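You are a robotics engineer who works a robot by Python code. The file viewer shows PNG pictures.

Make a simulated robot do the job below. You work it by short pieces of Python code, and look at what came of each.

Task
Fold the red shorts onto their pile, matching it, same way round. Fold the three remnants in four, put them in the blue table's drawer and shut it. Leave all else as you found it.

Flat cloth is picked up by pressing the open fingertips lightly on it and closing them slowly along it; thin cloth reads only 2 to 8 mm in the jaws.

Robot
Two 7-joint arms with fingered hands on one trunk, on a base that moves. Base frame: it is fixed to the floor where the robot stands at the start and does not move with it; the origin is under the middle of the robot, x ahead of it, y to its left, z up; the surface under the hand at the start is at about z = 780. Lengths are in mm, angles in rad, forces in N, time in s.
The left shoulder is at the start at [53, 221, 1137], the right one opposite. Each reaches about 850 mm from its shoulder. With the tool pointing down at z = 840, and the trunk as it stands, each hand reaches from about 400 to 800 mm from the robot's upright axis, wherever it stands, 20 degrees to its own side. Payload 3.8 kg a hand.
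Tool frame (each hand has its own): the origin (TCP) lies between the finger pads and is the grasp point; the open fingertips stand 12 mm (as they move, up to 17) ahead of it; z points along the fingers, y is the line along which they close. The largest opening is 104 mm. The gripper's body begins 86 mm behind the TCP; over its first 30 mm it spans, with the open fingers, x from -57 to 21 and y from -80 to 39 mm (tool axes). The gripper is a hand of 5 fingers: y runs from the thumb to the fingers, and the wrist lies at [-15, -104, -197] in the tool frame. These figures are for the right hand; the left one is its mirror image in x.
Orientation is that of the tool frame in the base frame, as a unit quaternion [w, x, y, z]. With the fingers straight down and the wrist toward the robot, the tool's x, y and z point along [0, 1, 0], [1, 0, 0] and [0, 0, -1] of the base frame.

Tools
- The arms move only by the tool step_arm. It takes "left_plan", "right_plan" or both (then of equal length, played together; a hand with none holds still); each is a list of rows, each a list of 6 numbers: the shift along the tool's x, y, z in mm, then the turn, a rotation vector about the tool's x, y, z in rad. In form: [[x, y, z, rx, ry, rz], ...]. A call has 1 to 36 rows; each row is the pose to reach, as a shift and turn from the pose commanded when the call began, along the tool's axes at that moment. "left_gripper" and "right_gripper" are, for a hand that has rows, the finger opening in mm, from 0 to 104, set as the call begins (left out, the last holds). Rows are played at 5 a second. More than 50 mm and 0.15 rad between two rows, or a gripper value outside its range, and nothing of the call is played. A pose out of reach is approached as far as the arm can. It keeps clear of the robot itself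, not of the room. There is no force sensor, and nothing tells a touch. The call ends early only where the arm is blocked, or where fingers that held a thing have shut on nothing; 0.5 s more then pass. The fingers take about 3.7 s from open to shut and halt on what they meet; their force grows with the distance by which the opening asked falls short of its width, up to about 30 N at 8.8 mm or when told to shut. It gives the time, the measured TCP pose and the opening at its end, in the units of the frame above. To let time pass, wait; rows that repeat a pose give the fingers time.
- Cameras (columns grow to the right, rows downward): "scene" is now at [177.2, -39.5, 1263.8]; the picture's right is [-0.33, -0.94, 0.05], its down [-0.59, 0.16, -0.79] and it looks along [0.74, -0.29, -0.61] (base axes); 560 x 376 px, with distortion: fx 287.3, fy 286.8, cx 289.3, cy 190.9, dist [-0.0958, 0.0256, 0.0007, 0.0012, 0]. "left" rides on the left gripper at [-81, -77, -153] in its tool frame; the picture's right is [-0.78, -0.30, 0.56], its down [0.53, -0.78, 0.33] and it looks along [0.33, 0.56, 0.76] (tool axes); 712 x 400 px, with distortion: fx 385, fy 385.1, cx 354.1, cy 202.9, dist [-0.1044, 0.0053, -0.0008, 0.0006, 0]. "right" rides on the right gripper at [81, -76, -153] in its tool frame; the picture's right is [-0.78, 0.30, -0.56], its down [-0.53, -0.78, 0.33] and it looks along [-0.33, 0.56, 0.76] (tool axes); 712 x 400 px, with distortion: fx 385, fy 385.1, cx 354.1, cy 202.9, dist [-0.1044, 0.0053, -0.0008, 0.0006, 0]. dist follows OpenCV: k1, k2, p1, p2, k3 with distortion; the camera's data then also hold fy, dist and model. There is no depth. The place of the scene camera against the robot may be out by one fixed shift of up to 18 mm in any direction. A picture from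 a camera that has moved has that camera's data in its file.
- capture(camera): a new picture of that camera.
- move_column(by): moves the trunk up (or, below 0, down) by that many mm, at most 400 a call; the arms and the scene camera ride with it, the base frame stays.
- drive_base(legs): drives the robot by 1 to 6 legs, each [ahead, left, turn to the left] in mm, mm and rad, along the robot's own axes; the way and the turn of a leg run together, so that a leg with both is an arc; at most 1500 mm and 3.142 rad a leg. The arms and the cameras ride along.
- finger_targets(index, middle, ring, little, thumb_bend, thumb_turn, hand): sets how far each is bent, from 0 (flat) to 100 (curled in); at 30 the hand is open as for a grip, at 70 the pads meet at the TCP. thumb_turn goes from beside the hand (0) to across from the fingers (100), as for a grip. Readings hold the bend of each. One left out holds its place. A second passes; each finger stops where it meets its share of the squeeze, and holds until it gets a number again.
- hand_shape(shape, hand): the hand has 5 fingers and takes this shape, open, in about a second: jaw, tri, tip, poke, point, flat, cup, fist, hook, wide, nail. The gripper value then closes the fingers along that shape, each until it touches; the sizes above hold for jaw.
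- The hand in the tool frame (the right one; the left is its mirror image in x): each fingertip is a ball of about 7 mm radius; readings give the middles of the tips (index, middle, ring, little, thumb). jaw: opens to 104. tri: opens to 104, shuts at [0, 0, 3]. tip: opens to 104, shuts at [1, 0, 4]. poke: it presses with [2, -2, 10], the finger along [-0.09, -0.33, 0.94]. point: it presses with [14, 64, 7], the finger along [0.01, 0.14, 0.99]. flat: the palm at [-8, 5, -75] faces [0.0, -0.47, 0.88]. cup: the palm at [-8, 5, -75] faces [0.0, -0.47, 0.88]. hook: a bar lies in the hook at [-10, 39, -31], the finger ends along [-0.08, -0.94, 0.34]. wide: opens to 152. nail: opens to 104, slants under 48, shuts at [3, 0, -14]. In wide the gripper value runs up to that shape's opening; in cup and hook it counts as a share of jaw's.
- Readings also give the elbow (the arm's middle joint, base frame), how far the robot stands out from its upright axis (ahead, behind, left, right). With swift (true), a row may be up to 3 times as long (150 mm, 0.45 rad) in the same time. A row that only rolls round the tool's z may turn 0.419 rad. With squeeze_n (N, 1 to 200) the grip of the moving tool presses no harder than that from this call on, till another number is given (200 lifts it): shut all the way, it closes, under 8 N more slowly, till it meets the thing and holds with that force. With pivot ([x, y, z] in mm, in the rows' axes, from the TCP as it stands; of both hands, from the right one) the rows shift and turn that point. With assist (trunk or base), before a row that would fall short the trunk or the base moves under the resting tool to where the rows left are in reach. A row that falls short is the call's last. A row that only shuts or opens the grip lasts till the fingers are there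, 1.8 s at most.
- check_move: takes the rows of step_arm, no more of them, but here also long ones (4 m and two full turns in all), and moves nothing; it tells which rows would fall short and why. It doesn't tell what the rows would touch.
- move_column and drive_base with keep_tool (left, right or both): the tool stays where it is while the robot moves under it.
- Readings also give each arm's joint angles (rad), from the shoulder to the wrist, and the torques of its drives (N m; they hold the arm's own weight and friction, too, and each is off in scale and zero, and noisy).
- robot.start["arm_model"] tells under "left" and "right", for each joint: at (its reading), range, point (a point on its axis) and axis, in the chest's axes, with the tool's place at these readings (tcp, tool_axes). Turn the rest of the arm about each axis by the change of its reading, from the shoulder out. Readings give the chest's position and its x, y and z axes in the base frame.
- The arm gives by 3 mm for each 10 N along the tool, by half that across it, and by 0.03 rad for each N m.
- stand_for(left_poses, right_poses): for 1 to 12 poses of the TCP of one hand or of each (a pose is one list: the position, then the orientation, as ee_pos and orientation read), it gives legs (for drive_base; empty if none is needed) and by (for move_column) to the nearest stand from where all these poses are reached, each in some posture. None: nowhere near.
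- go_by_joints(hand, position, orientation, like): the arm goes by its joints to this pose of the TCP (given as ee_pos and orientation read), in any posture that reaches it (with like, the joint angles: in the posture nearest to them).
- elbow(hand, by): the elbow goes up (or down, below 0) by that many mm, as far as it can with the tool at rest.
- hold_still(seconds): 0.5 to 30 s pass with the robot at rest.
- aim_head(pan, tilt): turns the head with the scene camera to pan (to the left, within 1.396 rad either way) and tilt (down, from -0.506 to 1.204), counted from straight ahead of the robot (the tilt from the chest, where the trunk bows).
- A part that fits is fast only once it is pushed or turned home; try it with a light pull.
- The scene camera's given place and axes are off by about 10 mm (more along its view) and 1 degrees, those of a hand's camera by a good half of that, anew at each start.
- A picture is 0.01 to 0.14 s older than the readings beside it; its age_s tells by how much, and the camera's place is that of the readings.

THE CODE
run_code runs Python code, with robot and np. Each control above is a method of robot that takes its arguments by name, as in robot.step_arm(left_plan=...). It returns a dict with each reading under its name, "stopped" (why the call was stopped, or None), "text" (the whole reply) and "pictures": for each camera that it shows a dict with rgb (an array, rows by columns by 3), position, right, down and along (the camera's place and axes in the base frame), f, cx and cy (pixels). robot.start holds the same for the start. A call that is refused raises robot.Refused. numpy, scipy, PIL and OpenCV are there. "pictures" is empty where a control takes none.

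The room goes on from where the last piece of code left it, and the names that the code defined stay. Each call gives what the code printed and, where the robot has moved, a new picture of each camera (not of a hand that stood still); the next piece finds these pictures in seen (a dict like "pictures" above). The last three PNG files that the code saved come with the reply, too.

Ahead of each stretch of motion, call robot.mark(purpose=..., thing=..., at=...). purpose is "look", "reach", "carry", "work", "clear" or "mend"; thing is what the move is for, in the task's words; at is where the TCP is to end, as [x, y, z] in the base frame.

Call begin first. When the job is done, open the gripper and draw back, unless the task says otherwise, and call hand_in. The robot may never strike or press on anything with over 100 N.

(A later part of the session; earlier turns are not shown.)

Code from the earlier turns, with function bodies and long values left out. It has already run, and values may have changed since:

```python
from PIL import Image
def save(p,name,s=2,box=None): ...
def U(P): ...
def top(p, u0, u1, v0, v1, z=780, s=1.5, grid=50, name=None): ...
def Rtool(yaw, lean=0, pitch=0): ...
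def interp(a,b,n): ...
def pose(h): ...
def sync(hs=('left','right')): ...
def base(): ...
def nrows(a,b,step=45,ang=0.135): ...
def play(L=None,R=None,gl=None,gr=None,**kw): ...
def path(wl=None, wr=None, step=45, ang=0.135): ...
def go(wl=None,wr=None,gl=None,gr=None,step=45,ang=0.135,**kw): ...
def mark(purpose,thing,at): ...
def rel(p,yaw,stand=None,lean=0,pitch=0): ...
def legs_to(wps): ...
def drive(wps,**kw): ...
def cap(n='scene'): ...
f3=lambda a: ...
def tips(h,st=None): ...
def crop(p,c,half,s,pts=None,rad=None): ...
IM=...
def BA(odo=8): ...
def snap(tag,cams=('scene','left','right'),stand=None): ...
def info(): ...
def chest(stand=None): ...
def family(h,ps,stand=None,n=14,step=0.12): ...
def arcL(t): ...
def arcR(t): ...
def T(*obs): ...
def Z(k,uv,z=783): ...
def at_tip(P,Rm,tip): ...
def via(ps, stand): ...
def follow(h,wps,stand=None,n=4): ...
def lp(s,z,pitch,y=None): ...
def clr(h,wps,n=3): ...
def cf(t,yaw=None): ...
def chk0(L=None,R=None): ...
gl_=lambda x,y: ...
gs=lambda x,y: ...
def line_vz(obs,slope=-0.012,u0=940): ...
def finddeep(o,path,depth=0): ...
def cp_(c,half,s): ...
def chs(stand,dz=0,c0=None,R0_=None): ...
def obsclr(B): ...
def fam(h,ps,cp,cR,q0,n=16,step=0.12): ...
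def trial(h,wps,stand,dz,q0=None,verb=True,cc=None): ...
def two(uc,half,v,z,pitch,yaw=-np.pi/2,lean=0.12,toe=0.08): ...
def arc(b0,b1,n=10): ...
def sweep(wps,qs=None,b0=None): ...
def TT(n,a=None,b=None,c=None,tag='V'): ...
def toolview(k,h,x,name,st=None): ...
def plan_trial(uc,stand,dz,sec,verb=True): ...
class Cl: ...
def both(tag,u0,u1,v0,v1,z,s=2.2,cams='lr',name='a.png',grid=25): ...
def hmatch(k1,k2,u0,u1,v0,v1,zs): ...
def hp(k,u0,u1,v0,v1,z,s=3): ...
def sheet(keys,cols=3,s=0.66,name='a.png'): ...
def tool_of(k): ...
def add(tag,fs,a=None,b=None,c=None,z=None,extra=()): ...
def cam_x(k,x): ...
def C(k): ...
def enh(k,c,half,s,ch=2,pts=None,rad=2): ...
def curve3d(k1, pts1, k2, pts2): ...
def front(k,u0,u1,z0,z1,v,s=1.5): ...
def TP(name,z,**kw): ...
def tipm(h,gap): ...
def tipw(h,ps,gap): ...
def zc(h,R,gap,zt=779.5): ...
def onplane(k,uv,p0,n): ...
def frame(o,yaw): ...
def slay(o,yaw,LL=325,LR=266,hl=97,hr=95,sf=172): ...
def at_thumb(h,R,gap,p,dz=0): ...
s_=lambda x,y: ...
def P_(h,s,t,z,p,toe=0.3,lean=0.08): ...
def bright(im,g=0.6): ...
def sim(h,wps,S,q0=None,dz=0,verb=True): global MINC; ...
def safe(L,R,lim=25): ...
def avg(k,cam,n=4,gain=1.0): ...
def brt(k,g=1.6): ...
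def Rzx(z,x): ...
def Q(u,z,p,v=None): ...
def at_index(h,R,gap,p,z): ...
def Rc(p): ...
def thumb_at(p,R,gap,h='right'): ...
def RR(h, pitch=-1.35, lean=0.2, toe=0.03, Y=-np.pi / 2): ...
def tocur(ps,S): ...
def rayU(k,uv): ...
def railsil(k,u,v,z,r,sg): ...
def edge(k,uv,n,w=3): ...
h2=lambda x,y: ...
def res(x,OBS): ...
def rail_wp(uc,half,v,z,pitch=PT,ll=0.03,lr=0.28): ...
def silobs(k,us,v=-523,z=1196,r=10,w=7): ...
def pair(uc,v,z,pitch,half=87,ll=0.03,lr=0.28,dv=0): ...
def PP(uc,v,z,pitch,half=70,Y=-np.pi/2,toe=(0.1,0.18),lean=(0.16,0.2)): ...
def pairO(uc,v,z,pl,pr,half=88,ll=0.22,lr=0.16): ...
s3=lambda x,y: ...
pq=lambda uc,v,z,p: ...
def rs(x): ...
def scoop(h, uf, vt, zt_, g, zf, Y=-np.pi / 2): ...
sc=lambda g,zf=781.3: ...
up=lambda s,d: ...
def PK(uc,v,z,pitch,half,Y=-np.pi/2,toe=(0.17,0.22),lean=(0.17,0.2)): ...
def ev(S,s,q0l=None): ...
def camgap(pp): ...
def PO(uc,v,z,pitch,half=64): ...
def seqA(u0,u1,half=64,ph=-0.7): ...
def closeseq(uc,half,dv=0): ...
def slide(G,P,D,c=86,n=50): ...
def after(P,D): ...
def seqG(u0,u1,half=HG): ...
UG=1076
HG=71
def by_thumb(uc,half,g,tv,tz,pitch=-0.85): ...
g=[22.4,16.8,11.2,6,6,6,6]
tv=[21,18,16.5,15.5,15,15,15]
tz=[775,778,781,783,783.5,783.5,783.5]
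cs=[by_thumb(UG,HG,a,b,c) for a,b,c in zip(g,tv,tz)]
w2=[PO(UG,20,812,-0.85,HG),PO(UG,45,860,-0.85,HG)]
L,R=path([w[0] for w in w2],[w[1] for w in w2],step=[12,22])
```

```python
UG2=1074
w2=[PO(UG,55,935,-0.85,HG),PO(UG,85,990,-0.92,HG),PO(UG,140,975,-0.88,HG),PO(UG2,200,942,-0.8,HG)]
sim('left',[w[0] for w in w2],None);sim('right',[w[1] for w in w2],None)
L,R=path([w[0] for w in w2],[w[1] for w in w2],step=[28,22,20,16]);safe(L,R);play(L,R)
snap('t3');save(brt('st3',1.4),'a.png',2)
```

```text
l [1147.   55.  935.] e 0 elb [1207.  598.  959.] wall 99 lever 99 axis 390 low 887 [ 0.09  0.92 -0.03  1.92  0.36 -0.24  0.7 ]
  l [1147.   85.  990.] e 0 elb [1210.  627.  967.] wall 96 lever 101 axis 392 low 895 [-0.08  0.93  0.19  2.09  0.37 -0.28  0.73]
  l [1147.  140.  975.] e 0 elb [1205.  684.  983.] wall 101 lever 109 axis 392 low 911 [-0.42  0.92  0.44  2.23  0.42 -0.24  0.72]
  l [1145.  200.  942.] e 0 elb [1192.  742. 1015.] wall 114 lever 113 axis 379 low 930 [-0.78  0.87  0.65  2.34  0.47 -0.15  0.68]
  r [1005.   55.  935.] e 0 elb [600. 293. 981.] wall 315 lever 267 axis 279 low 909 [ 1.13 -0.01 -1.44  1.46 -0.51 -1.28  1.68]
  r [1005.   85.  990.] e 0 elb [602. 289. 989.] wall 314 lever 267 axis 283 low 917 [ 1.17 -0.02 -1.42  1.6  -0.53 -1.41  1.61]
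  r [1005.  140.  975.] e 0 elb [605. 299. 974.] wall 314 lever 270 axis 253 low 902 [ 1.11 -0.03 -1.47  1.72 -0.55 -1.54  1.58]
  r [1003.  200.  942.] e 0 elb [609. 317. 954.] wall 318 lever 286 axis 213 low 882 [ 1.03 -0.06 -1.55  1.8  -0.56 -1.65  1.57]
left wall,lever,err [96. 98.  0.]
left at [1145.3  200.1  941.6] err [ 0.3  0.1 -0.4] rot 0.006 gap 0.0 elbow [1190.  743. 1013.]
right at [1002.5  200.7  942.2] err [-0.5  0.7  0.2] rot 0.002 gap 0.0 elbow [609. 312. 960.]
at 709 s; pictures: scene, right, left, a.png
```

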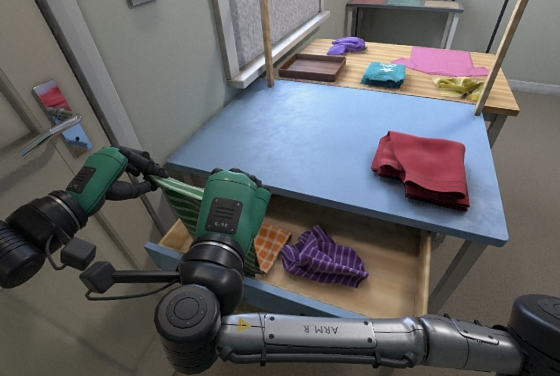

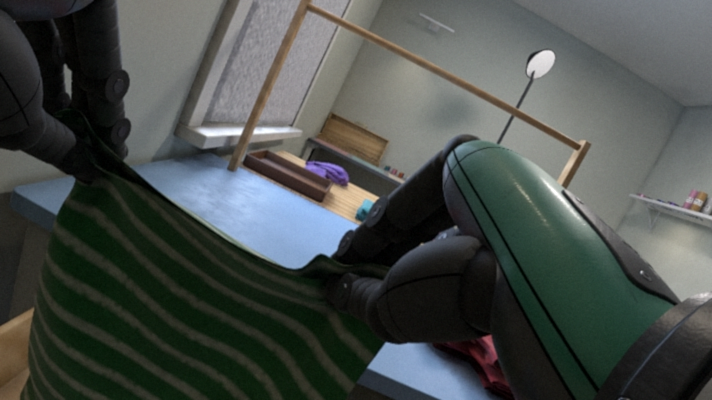

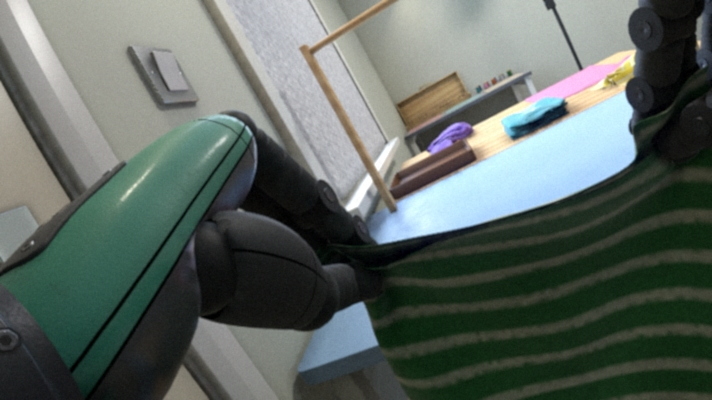

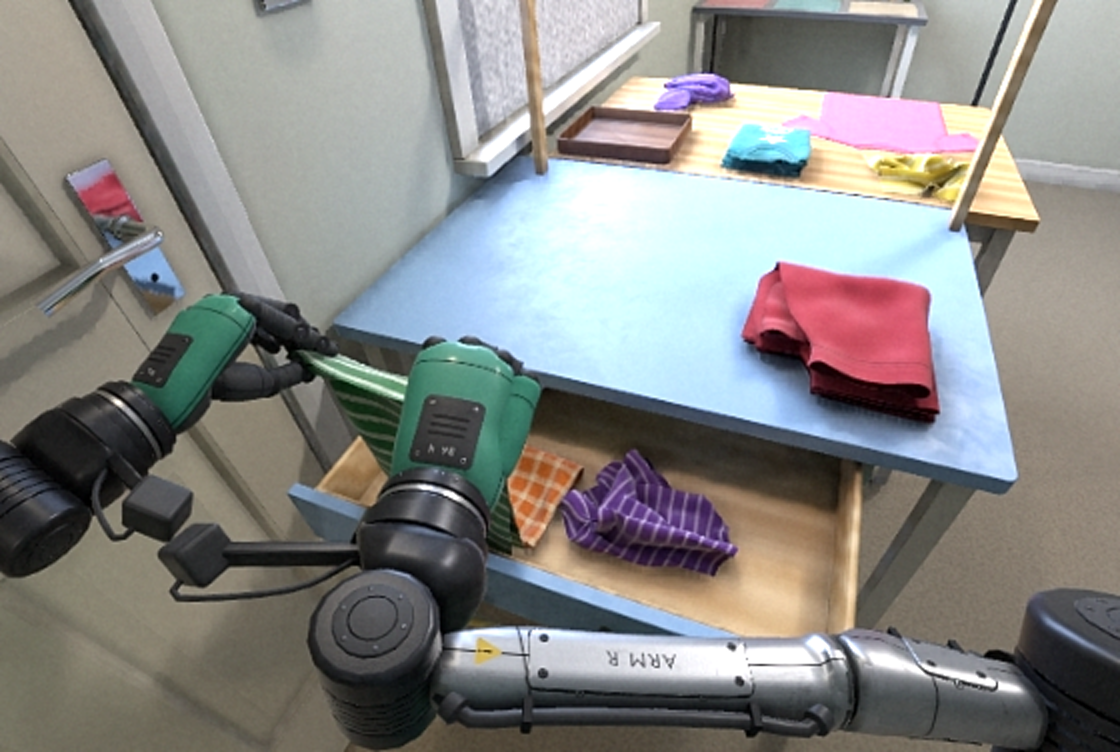

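```python
Image.fromarray(crop(brt('st3',1.8),(260,260),(36,30),12)).save('a.png')
for z in(690,700,710,720): print(z,Z('st3',(261.5,272),z),Z('st3',(256,277),z))
print('orange corner',Z('st3',(267,273),678),Z('st3',(291,233),685))
```

```text
690 [[996.4 179.1 690. ]] [[1002.6  194.1  690. ]]
700 [[992.9 184.  700. ]] [[999.  198.7 700. ]]
710 [[989.4 188.9 710. ]] [[995.4 203.4 710. ]]
720 [[985.9 193.9 720. ]] [[991.8 208.  720. ]]
orange corner [[988.  171.4 678. ]] [[974.   55.6 685. ]]
at 709 s; pictures: a.png
```

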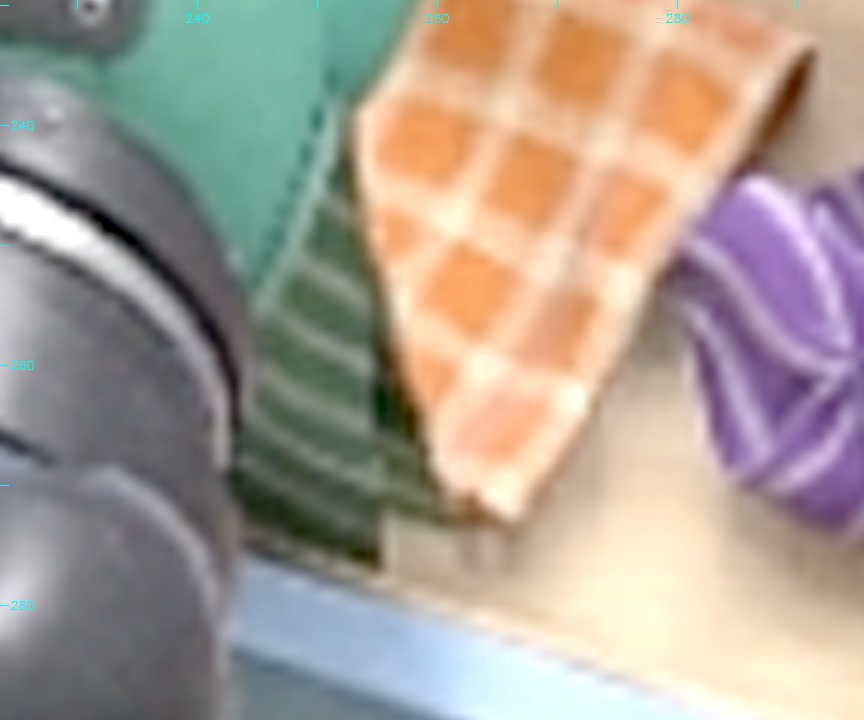

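```python
mark('work','green remnant',[UG2,135,705])
w2=[PO(UG2,180,918,-0.78,HG),PO(UG2,155,902,-0.72,HG),PO(UG2,120,887,-0.62,HG),PO(UG2,80,858,-0.5,HG),PO(UG2,34,810,-0.35,HG)]
L,R=path([w[0] for w in w2],[w[1] for w in w2],step=[12,11,13,14,17]);safe(L,R);play(L,R)
snap('t4');Image.fromarray(crop(brt('st4',1.6),(245,230),(80,55),6)).save('a.png');save(brt('lt4',1.8),'b.png',1.3);save(brt('rt4',1.8),'c.png',1.3)
```

```text
left wall,lever,err [63. 93.  0.]
left at [1145.1   33.8  809.4] err [ 0.1 -0.2 -0.6] rot 0.003 gap 0.0 elbow [1226.  523. 1001.]
right at [1003.1   34.1  809.8] err [ 0.1  0.1 -0.2] rot 0.002 gap 0.0 elbow [609. 287. 995.]
at 714 s; pictures: scene, right, left, a.png, b.png, c.png
```

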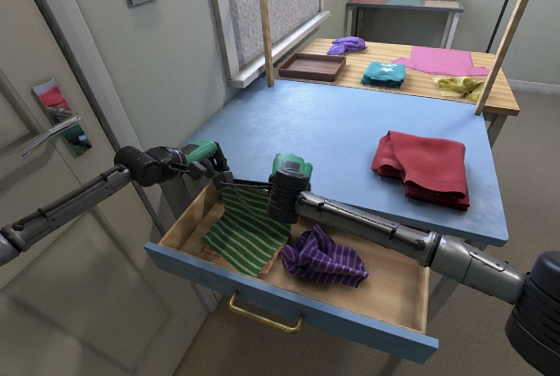

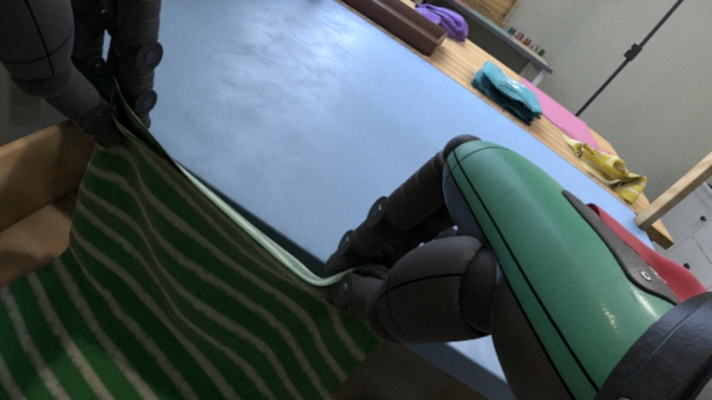

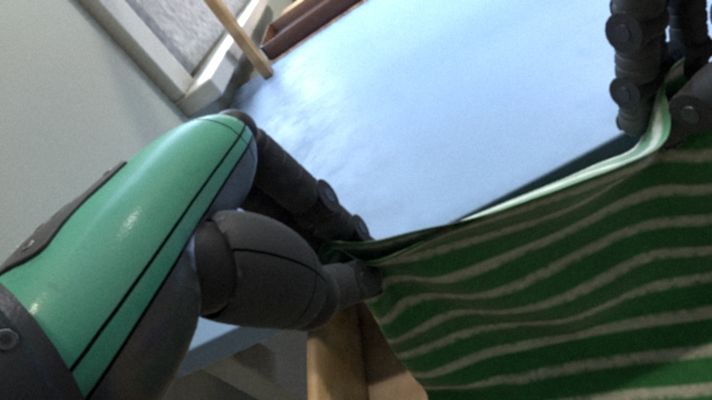

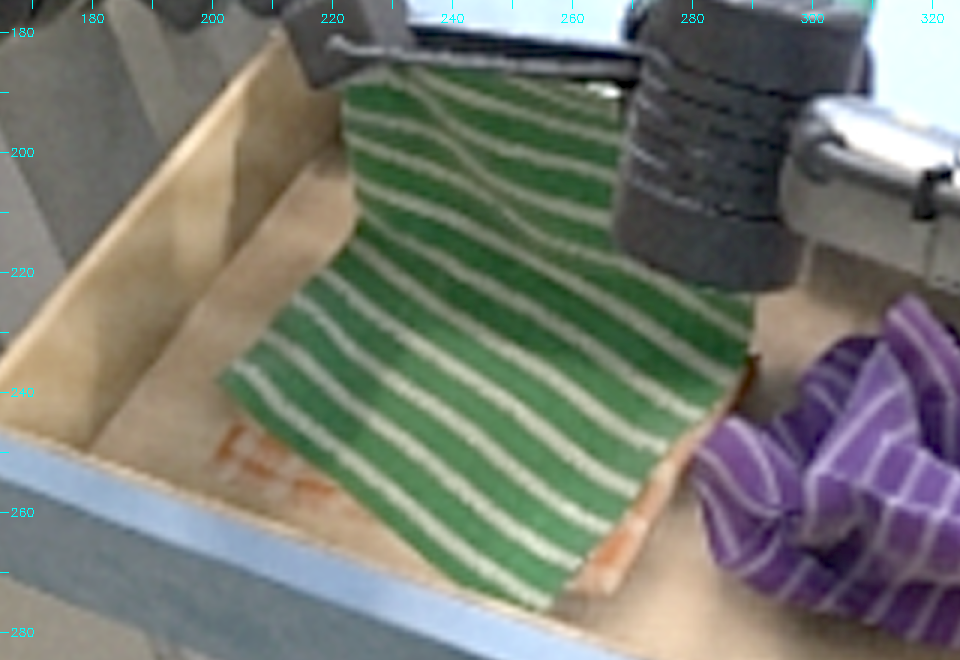

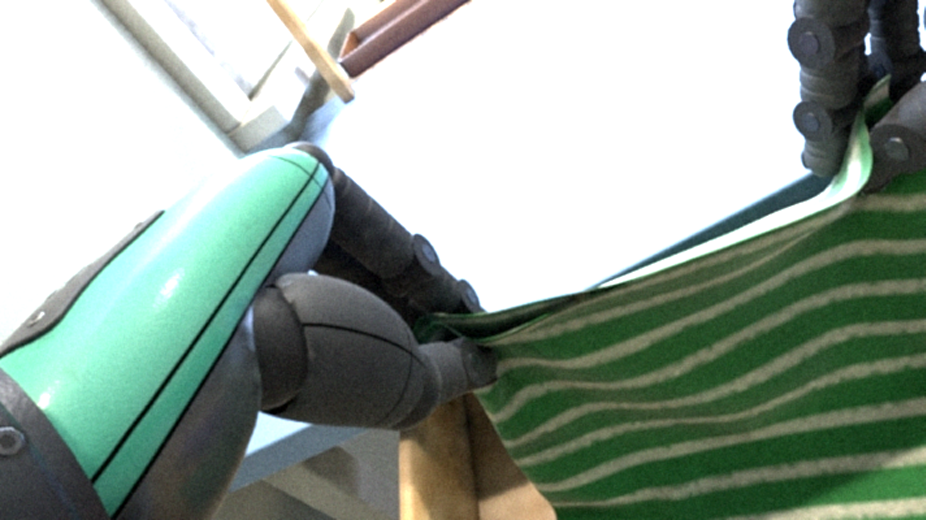

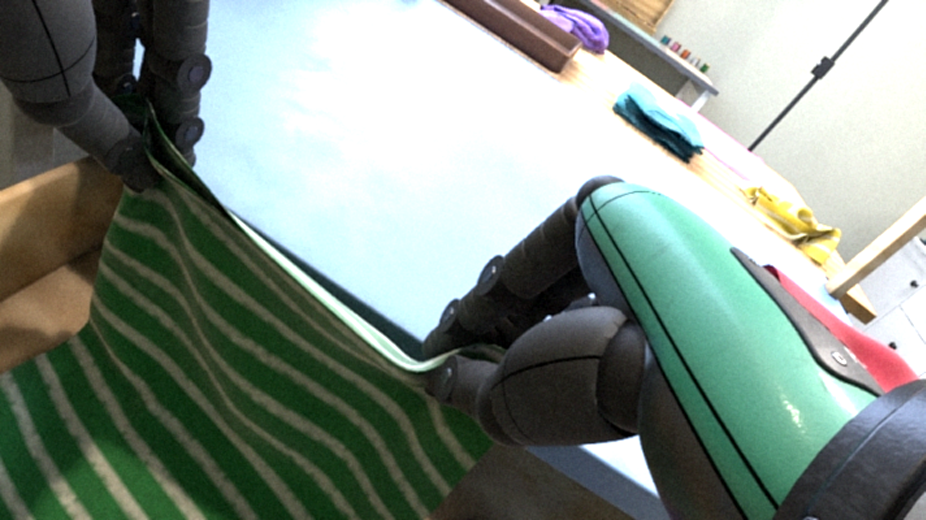

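```python
Image.fromarray(top(brt('st4',1.6),900,1280,-50,260,z=682,s=2.5)).save('a.png')
print(Z('st4',(201.5,238),683),Z('st4',(256,277),680),Z('st4',(223,215),690),Z('st4',(290,232),692))
```

```text
[[1177.5  139.9  683. ]] [[1006.   189.6  680. ]] [[1159.6   61.2  690. ]] [[975.1  58.8 692. ]]
at 714 s; pictures: a.png
```

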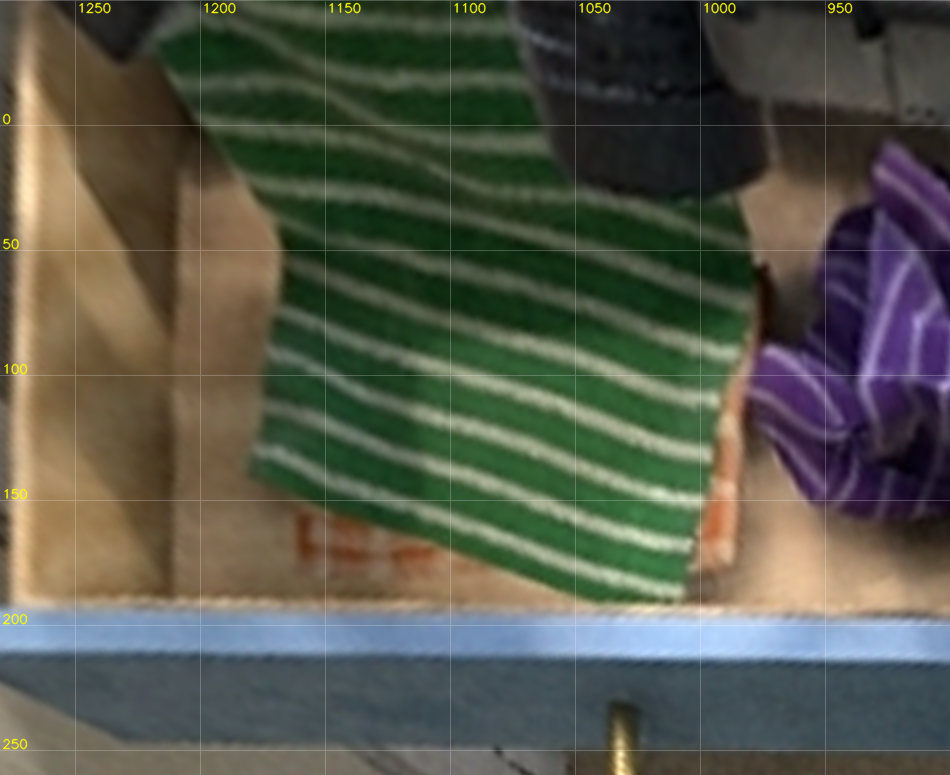

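```python
def RL(p,toe=0.05,lean=0.08): return Rtool(-np.pi/2-toe,-lean,p)
def RR2(p,toe=0.18,lean=0.19): return Rtool(-np.pi/2+toe,lean,p)
wl=[(np.array([1146,38,785.]),RL(-0.4,0.04,0.12)),(np.array([1148,66,748.]),RL(-0.42,0.06,0.1)),(np.array([1149,94,720.]),RL(-0.36,0.08,0.06)),(np.array([1149,103,710.]),RL(-0.3,0.08,0.05))]
wr=[(np.array([1004,58,792.]),RR2(-0.4,0.23)),(np.array([1007,96,758.]),RR2(-0.42,0.2)),(np.array([1009,124,724.]),RR2(-0.34,0.16)),(np.array([1009,134,710.]),RR2(-0.26,0.14))]
L,R=path(wl,wr,step=[12,15,14,9]);safe(L,R);print([camgap((a,b)) for a,b in zip(wl,wr)])
assert min(camgap((a,b))[1] for a,b in zip(L,R))>42
play(L,R);info()
snap('t5');Image.fromarray(crop(brt('st5',1.6),(245,240),(80,55),6)).save('a.png');save(brt('lt5',1.8),'b.png',1.4);save(brt('rt5',1.8),'c.png',1.4)
```

```text
left wall,lever,err [ 81. 101.   0.]
[(array([ 53., -26., -12.]), 60), (array([ 48., -34., -16.]), 61), (array([ 40., -29., -15.]), 51), (array([ 36., -26., -14.]), 47)]
left at [1148.6  103.4  710.3] err [-0.4  0.4  0.3] rot 0.007 gap 0.0 elbow [1225.  563.  988.]
right at [1008.5  134.5  709.4] err [-0.5  0.5 -0.6] rot 0.004 gap 0.0 elbow [626. 329. 947.]
left tq [10.01, 6.73, 9.04, 3.13, -0.31, 0.76, -0.01] bend [67.0, 71.0, 72.0, 72.0, 70.0, 100.0] tipz [699.7 699.1 700.8 712.  697.4]
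right tq [12.35, -4.87, 4.66, 4.33, -0.87, -0.16, -0.04] bend [69.0, 71.0, 72.0, 71.0, 70.0, 100.0] tipz [699.5 695.9 696.  706.4 697.5]
at 717 s; pictures: scene, right, left, a.png, b.png, c.png
```

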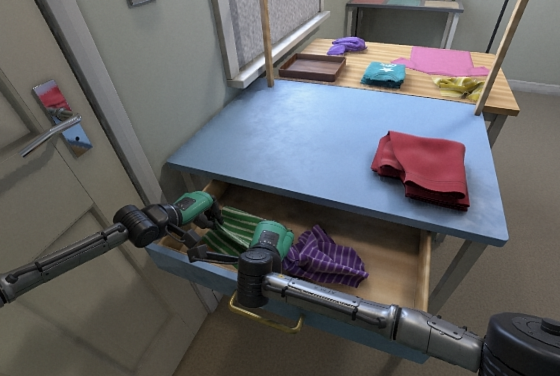

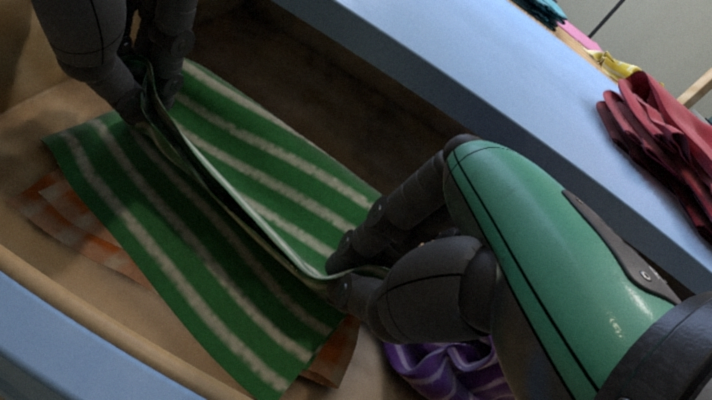

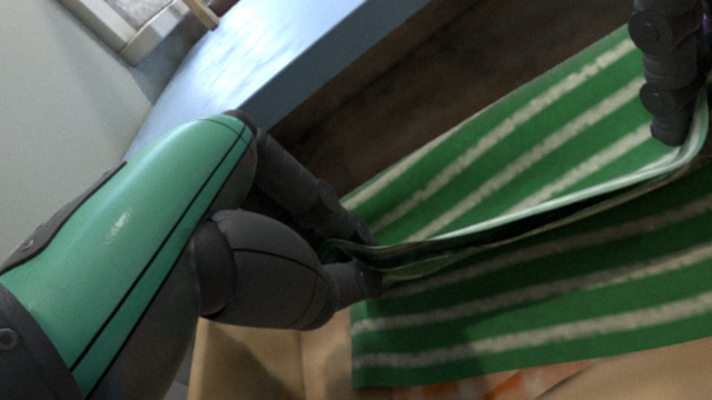

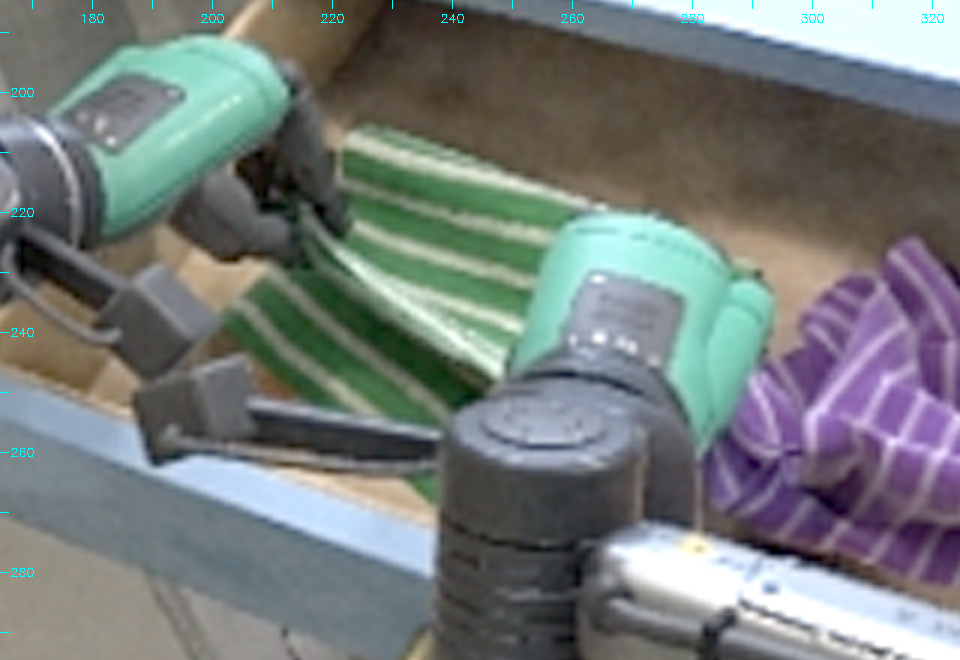

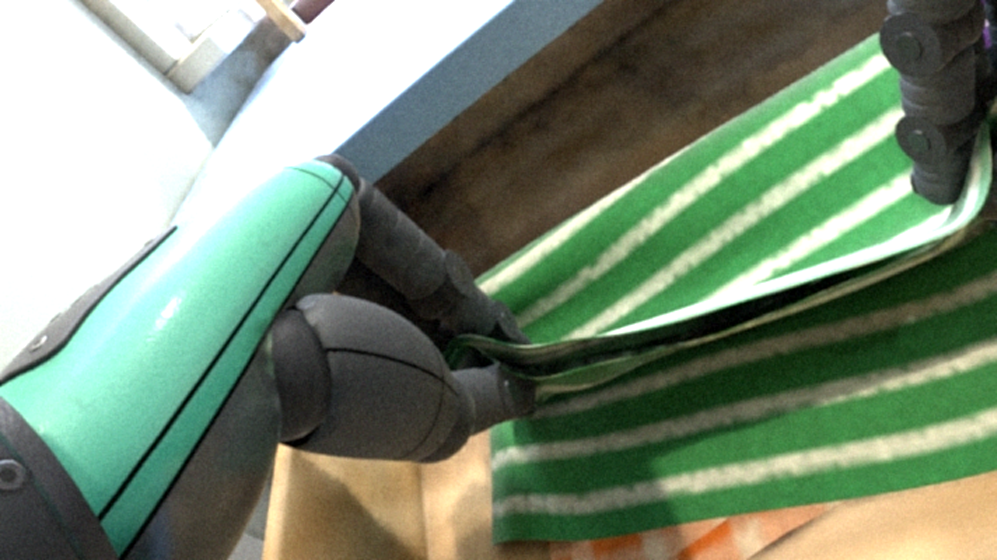

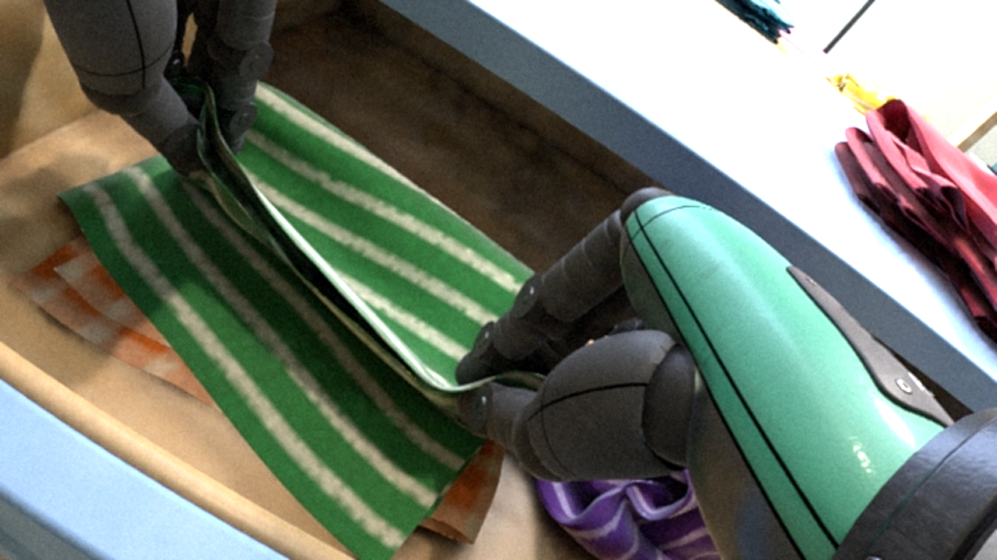

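```python
print('left lower',T(('lt5',(354,388)),('rt5',(42,139))))
print('right lower edge',Z('rt5',(279,398),676),Z('rt5',(330,338),682),Z('rt5',(250,393),676))
for z in(742,750): print(z,'board',Z('rt5',(100,315),z),Z('rt5',(230,385),z))
print('wall foot',Z('lt5',(303,380),671),'wall top',Z('lt5',(190,380),742),Z('lt5',(197,325),742))
print('fold',Z('rt5',(187,60),700),Z('rt5',(378,192),700))
```

```text
left lower (array([1176.4,  144.5,  688.2]), [1.2, 1.2])
right lower edge [[1010.8  189.   676. ]] [[999.8 152.8 682. ]] [[1023.7  193.   676. ]]
742 board [[1077.8  217.8  742. ]] [[1038.   216.8  742. ]]
750 board [[1075.5  220.4  750. ]] [[1038.6  219.6  750. ]]
wall foot [[1218.7  116.9  671. ]] wall top [[1221.2  139.8  742. ]] [[1221.4  112.2  742. ]]
fold [[1164.9   36.5  700. ]] [[1007.9   50.5  700. ]]
at 717 s; pictures: none, as the robot has not moved
```

```python
L,R=path([(np.array([1153,110,707.]),RL(-0.16,0.08,0.05))],[(np.array([1014,146,704.]),RR2(-0.13,0.14))],step=5);safe(L,R);play(L,R)
mark('clear','green remnant',[1074,125,800])
wl=[(np.array([1153,113,709.]),RL(-0.13,0.08,0.05)),(np.array([1153,118,727.]),RL(-0.11,0.08,0.05)),(np.array([1140,118,795.]),RL(-0.2,0.06,0.08))]
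wr=[(np.array([1014,148,706.]),RR2(-0.1,0.14)),(np.array([1014,152,726.]),RR2(-0.08,0.14)),(np.array([995,140,795.]),RR2(-0.2,0.16))]
L,R=path(wl,wr,step=[1,7,26]);safe(L,R);play(L,R,gl=24,gr=24)
snap('t6');Image.fromarray(crop(brt('st6',1.6),(255,240),(90,55),6)).save('a.png');save(brt('lt6',1.8),'b.png',1.4);save(brt('rt6',1.8),'c.png',1.4)
```

```text
left wall,lever,err [ 76. 130.   0.]
left at [1152.9  110.   707.2] err [-0.1 -0.   0.2] rot 0.006 gap 0.0 elbow [1230.  549.  999.]
right at [1014.8  146.6  703.8] err [ 0.8  0.6 -0.2] rot 0.004 gap 0.0 elbow [632. 327. 953.]
left wall,lever,err [ 54. 101.   0.]
left at [1139.9  118.2  795. ] err [-0.1  0.2  0. ] rot 0.003 gap 26.2 elbow [1252.  569. 1045.]
right at [994.3 140.4 794. ] err [-0.7  0.4 -1. ] rot 0.003 gap 25.4 elbow [596. 296. 976.]
at 720 s; pictures: scene, right, left, a.png, b.png, c.png
```

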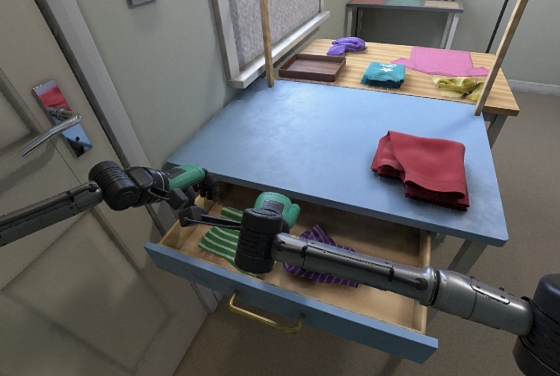

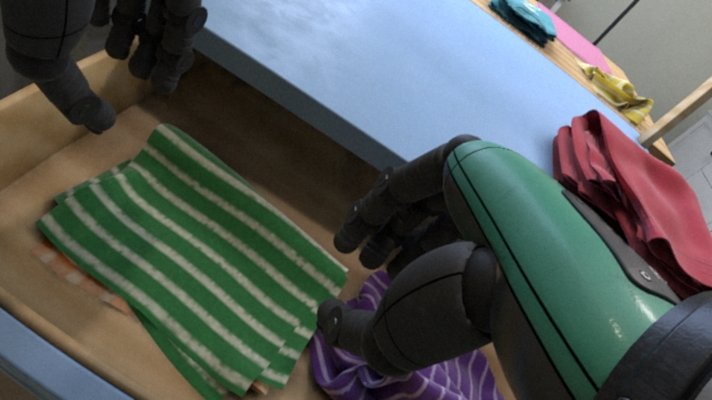

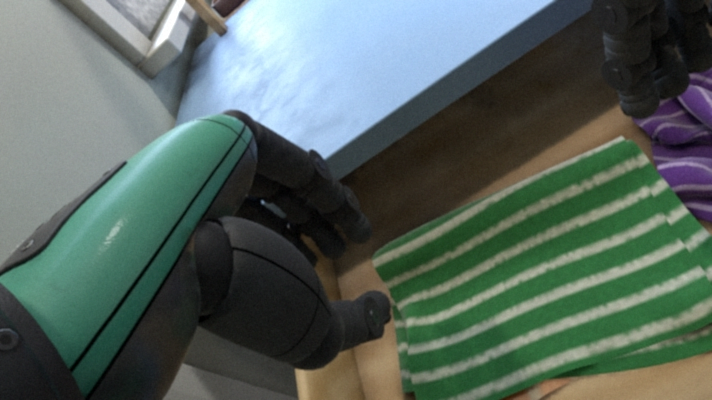

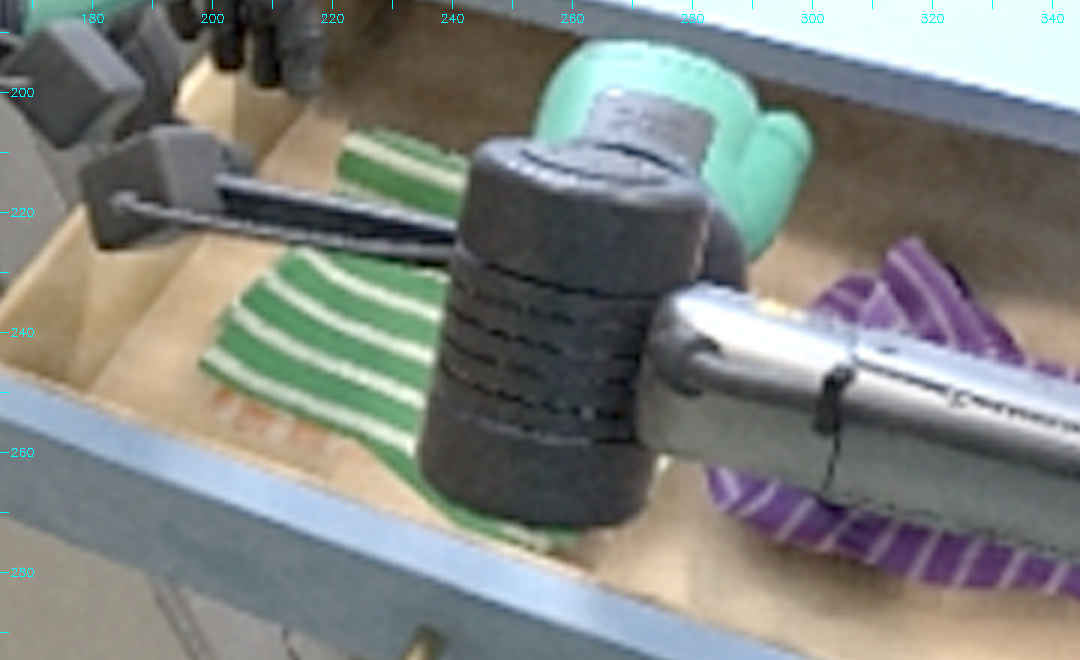

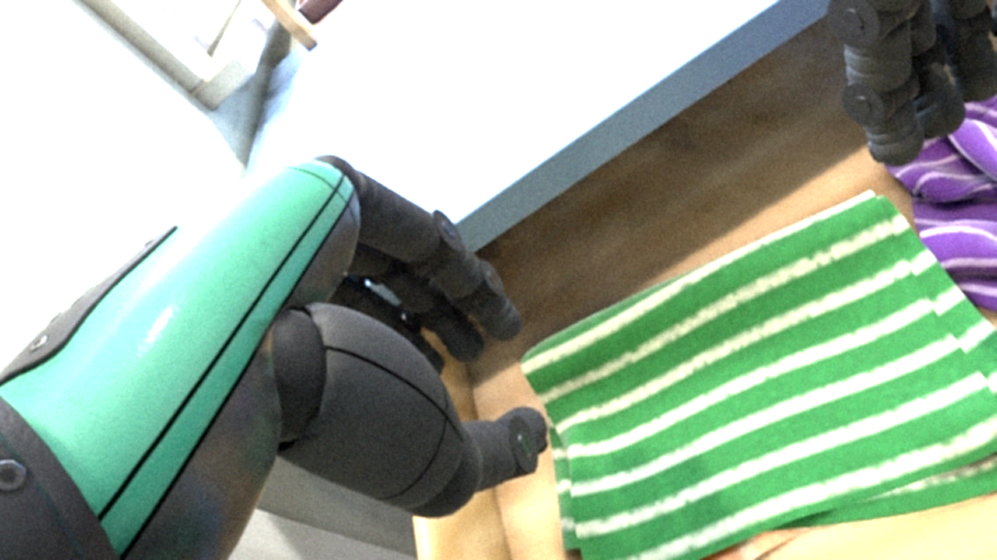

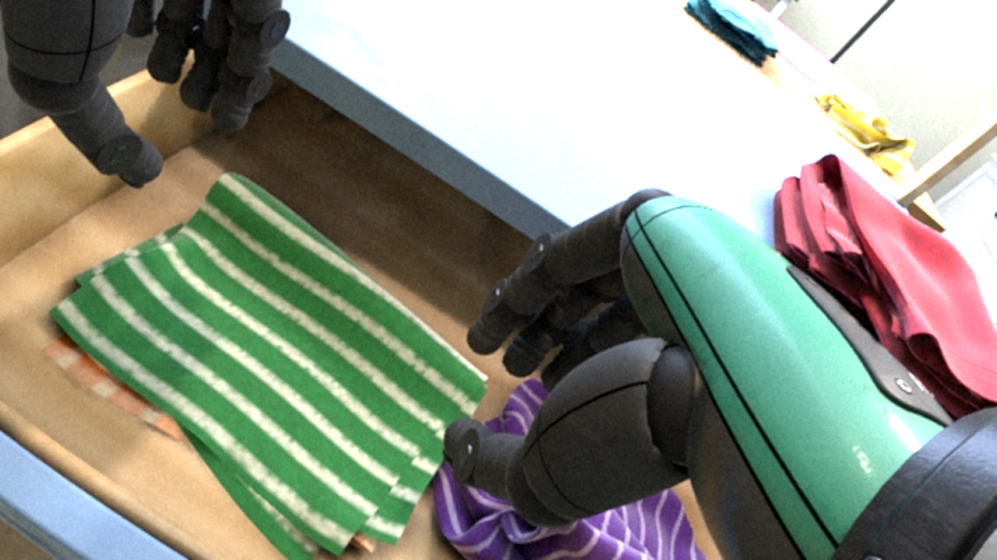

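```python
print('fold left',T(('lt6',(373,258)),('rt6',(162,124))),'fold right',T(('lt6',(622,137)),('rt6',(348,270))))
print('corners',Z('rt6',(36,224),692),Z('rt6',(54,198),688),'right',Z('rt6',(241,397),690),Z('rt6',(282,389),686))
Image.fromarray(top(brt('rt6',1.8),900,1260,0,230,z=690,s=2.6)).save('a.png')
Image.fromarray(enh('rr6',(185,265),(150,120),4)).save('b.png')
Image.fromarray(enh('lr6',(480,300),(150,100),4)).save('c.png')
```

```text
fold left (array([1161.8,   52.3,  712.9]), [1.1, 1.1]) fold right (array([978.1,  73.9, 709.5]), [1.6, 1.6])
corners [[1171.6  162.4  692. ]] [[1180.6  139.1  688. ]] right [[1002.4  184.5  690. ]] [[980.5 166.5 686. ]]
at 720 s; pictures: a.png, b.png, c.png
```

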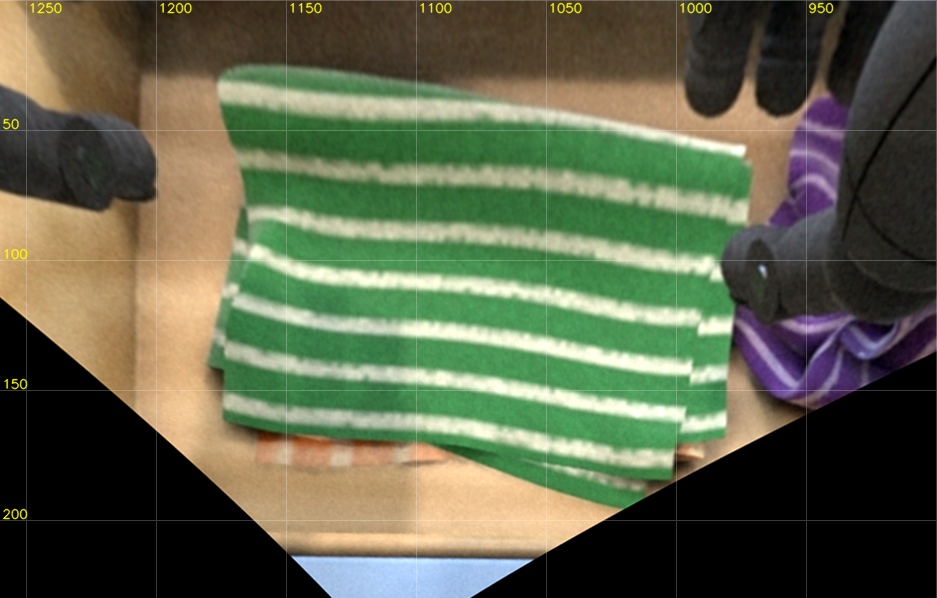

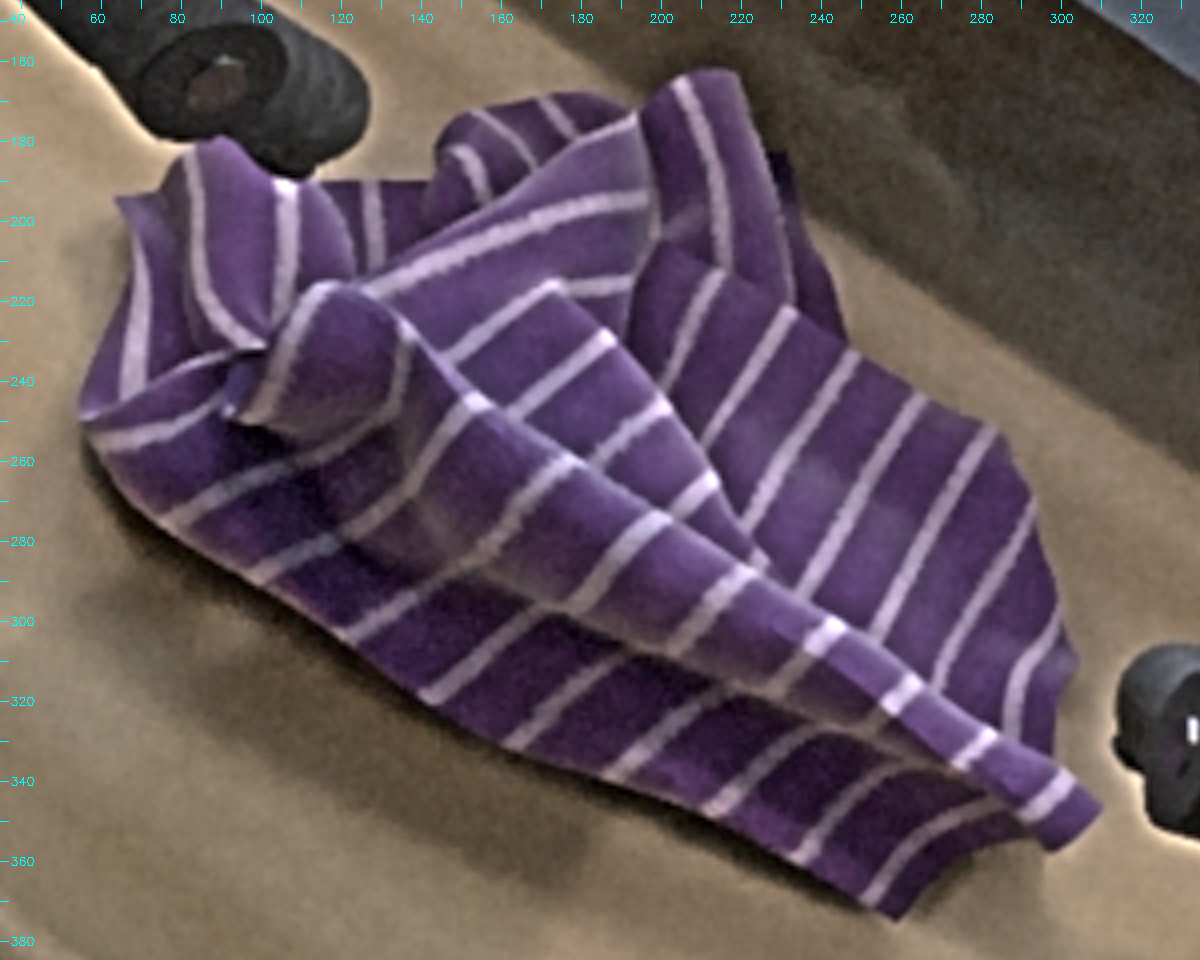

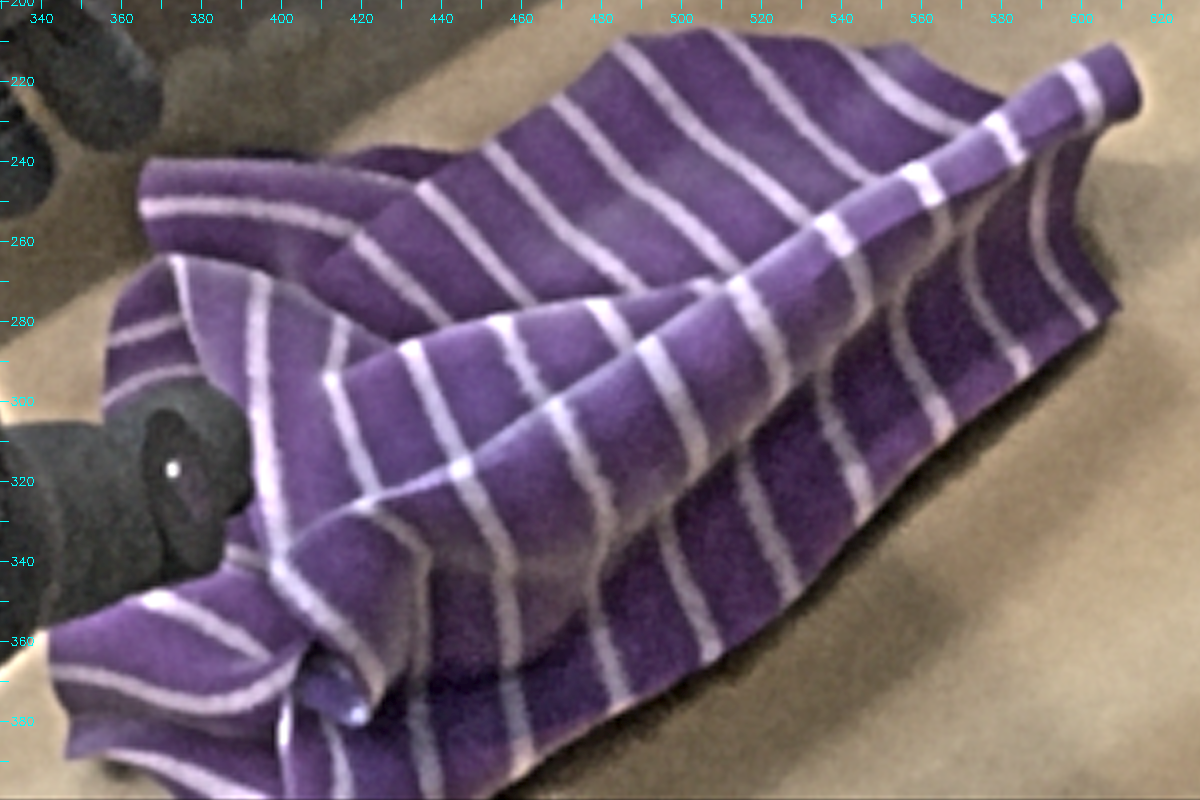

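```python
for a,b in[((306,350),(611,218)),((301,340),(597,216)),((281,329),(579,229)),((262,315),(560,242)),((243,301),(537,255)),((222,287),(513,270)),((258,374),(609,276)),((303,308),(555,211))]:
    print(T(('rr6',a),('lr6',b)))
print('now',Z('st7' if 'st7' in IM else 'st3',(368,274),695),'then',Z('sr6',(352,316),695))
Image.fromarray(top(brt('st3',1.8),720,1020,-20,220,z=690,s=3)).save('a.png');Image.fromarray(top(brt('sr6',1.8),720,1020,-20,220,z=690,s=3)).save('b.png')
```

```text
(array([783.5, 128.2, 715.5]), [1.5, 1.5])
(array([789.5, 124.8, 718.4]), [0.6, 0.6])
(array([803.9, 127.7, 722.2]), [0.4, 0.4])
(array([818.2, 129.6, 726.4]), [1.0, 1.0])
(array([832.2, 127.7, 724.8]), [0.9, 0.9])
(array([847.6, 126.1, 722.2]), [0.9, 0.9])
(array([799.4, 144.3, 685.9]), [1.0, 1.0])
(array([796. ,  90.9, 695.5]), [1.2, 1.2])
now [[779.8 113.7 695. ]] then [[782.8 118.4 695. ]]
at 720 s; pictures: a.png, b.png
```

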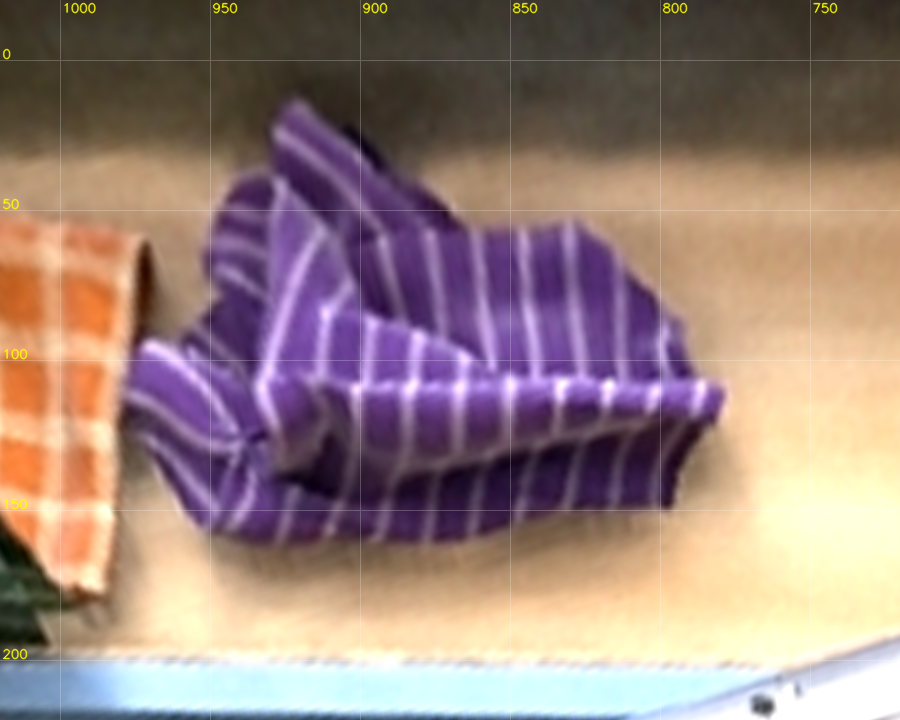

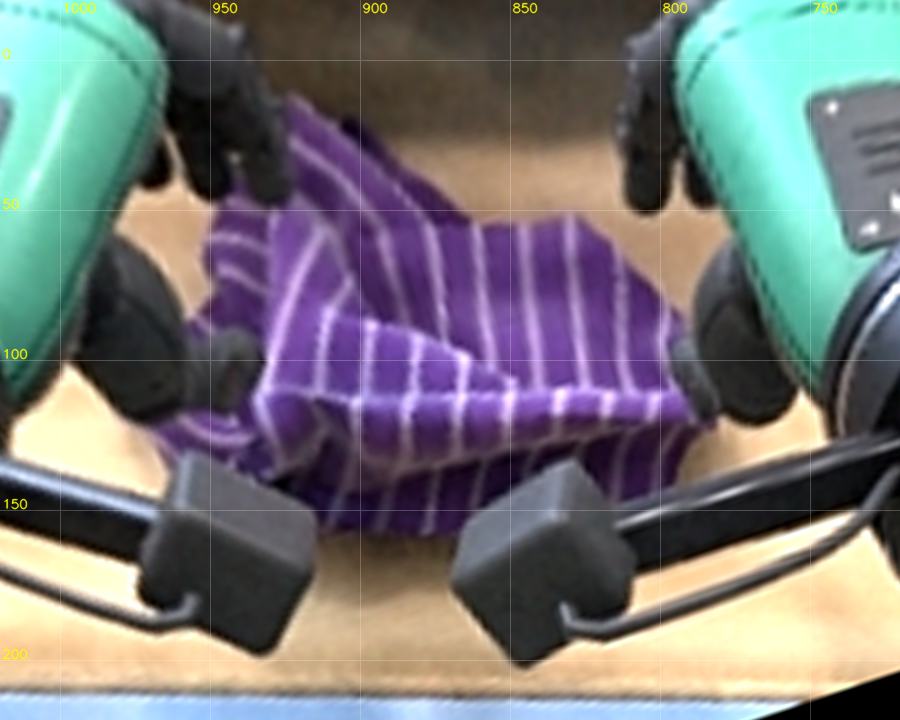

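```python
Rk=Rtool(-1.6,-0.08,-0.35)
wl=[(np.array([1000,120,810.]),RL(-0.3)),(np.array([800,122,775.]),Rk),(np.array([797,121,712.]),Rk),(np.array([805,110,900.]),Rtool(-1.65,-0.15,-0.65)),(np.array([830,70,1090.]),Rtool(-1.7,-0.2,-0.9))]
sim('left',wl,None)
RH=Rtool(-1.57,1.1,-0.5);print(np.round(RH,2))
wr=[(np.array([830,150,830.]),RR2(-0.3)),(np.array([620,130,900.]),Rtool(-1.5,0.7,-0.45)),(np.array([660,70,970.]),RH),(np.array([780,70,970.]),RH)]
sim('right',wr,None)
print(np.round(tipw('left',(np.array([797,121,712.]),Rk),42)))
```

```text
l [1000.  120.  810.] e 0 elb [1212.  554.  970.] wall 94 lever 211 axis 383 low 808 [ 0.37  0.97 -0.6   2.1   0.32 -0.83  0.85]
  l [800. 122. 775.] e 0 elb [1071.  508.  873.] wall 235 lever 298 axis 259 low 774 [ 0.41  0.37 -0.9   1.95 -0.28 -1.1   0.98]
  l [797. 121. 712.] e 0 elb [1061.  519.  867.] wall 245 lever 313 axis 252 low 711 [ 0.37  0.35 -0.93  1.78 -0.39 -0.94  1.07]
  l [805. 110. 900.] e 0 elb [1088.  508.  880.] wall 218 lever 283 axis 262 low 808 [ 0.42  0.43 -0.84  2.19 -0.39 -1.05  1.02]
  l [ 830.   70. 1090.] e 0 elb [1089.  432.  918.] wall 217 lever 226 axis 297 low 846 [ 0.72  0.39 -0.66  2.27 -0.16 -1.12  0.9 ]
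[[ 0.45 -0.43  0.78]
 [ 0.   -0.88 -0.48]
 [ 0.89  0.22 -0.4 ]]
  r [830. 150. 830.] e 0 elb [429. 303. 991.] wall 484 lever 437 axis 257 low 826 [ 1.11  0.58 -1.51  2.11  0.05 -1.37  1.64]
  r [620. 130. 900.] e 0 elb [ 252.  464. 1115.] wall 745 lever 698 axis 331 low 884 [ 0.9   1.53 -1.32  2.43 -0.33 -0.66  2.43]
  r [660.  70. 970.] e 0 elb [ 269.  424. 1082.] wall 723 lever 677 axis 352 low 940 [ 0.96  1.34 -1.22  2.32 -0.31 -0.71  2.76]
  r [780.  70. 970.] e 0 elb [ 347.  346. 1016.] wall 603 lever 557 axis 308 low 940 [ 1.03  0.9  -1.28  2.22 -0.25 -1.01  2.55]
[[791.  93. 718.]
 [808.  93. 717.]
 [825.  93. 720.]
 [840.  95. 731.]
 [797. 147. 700.]]
at 720 s; pictures: none, as the robot has not moved
```

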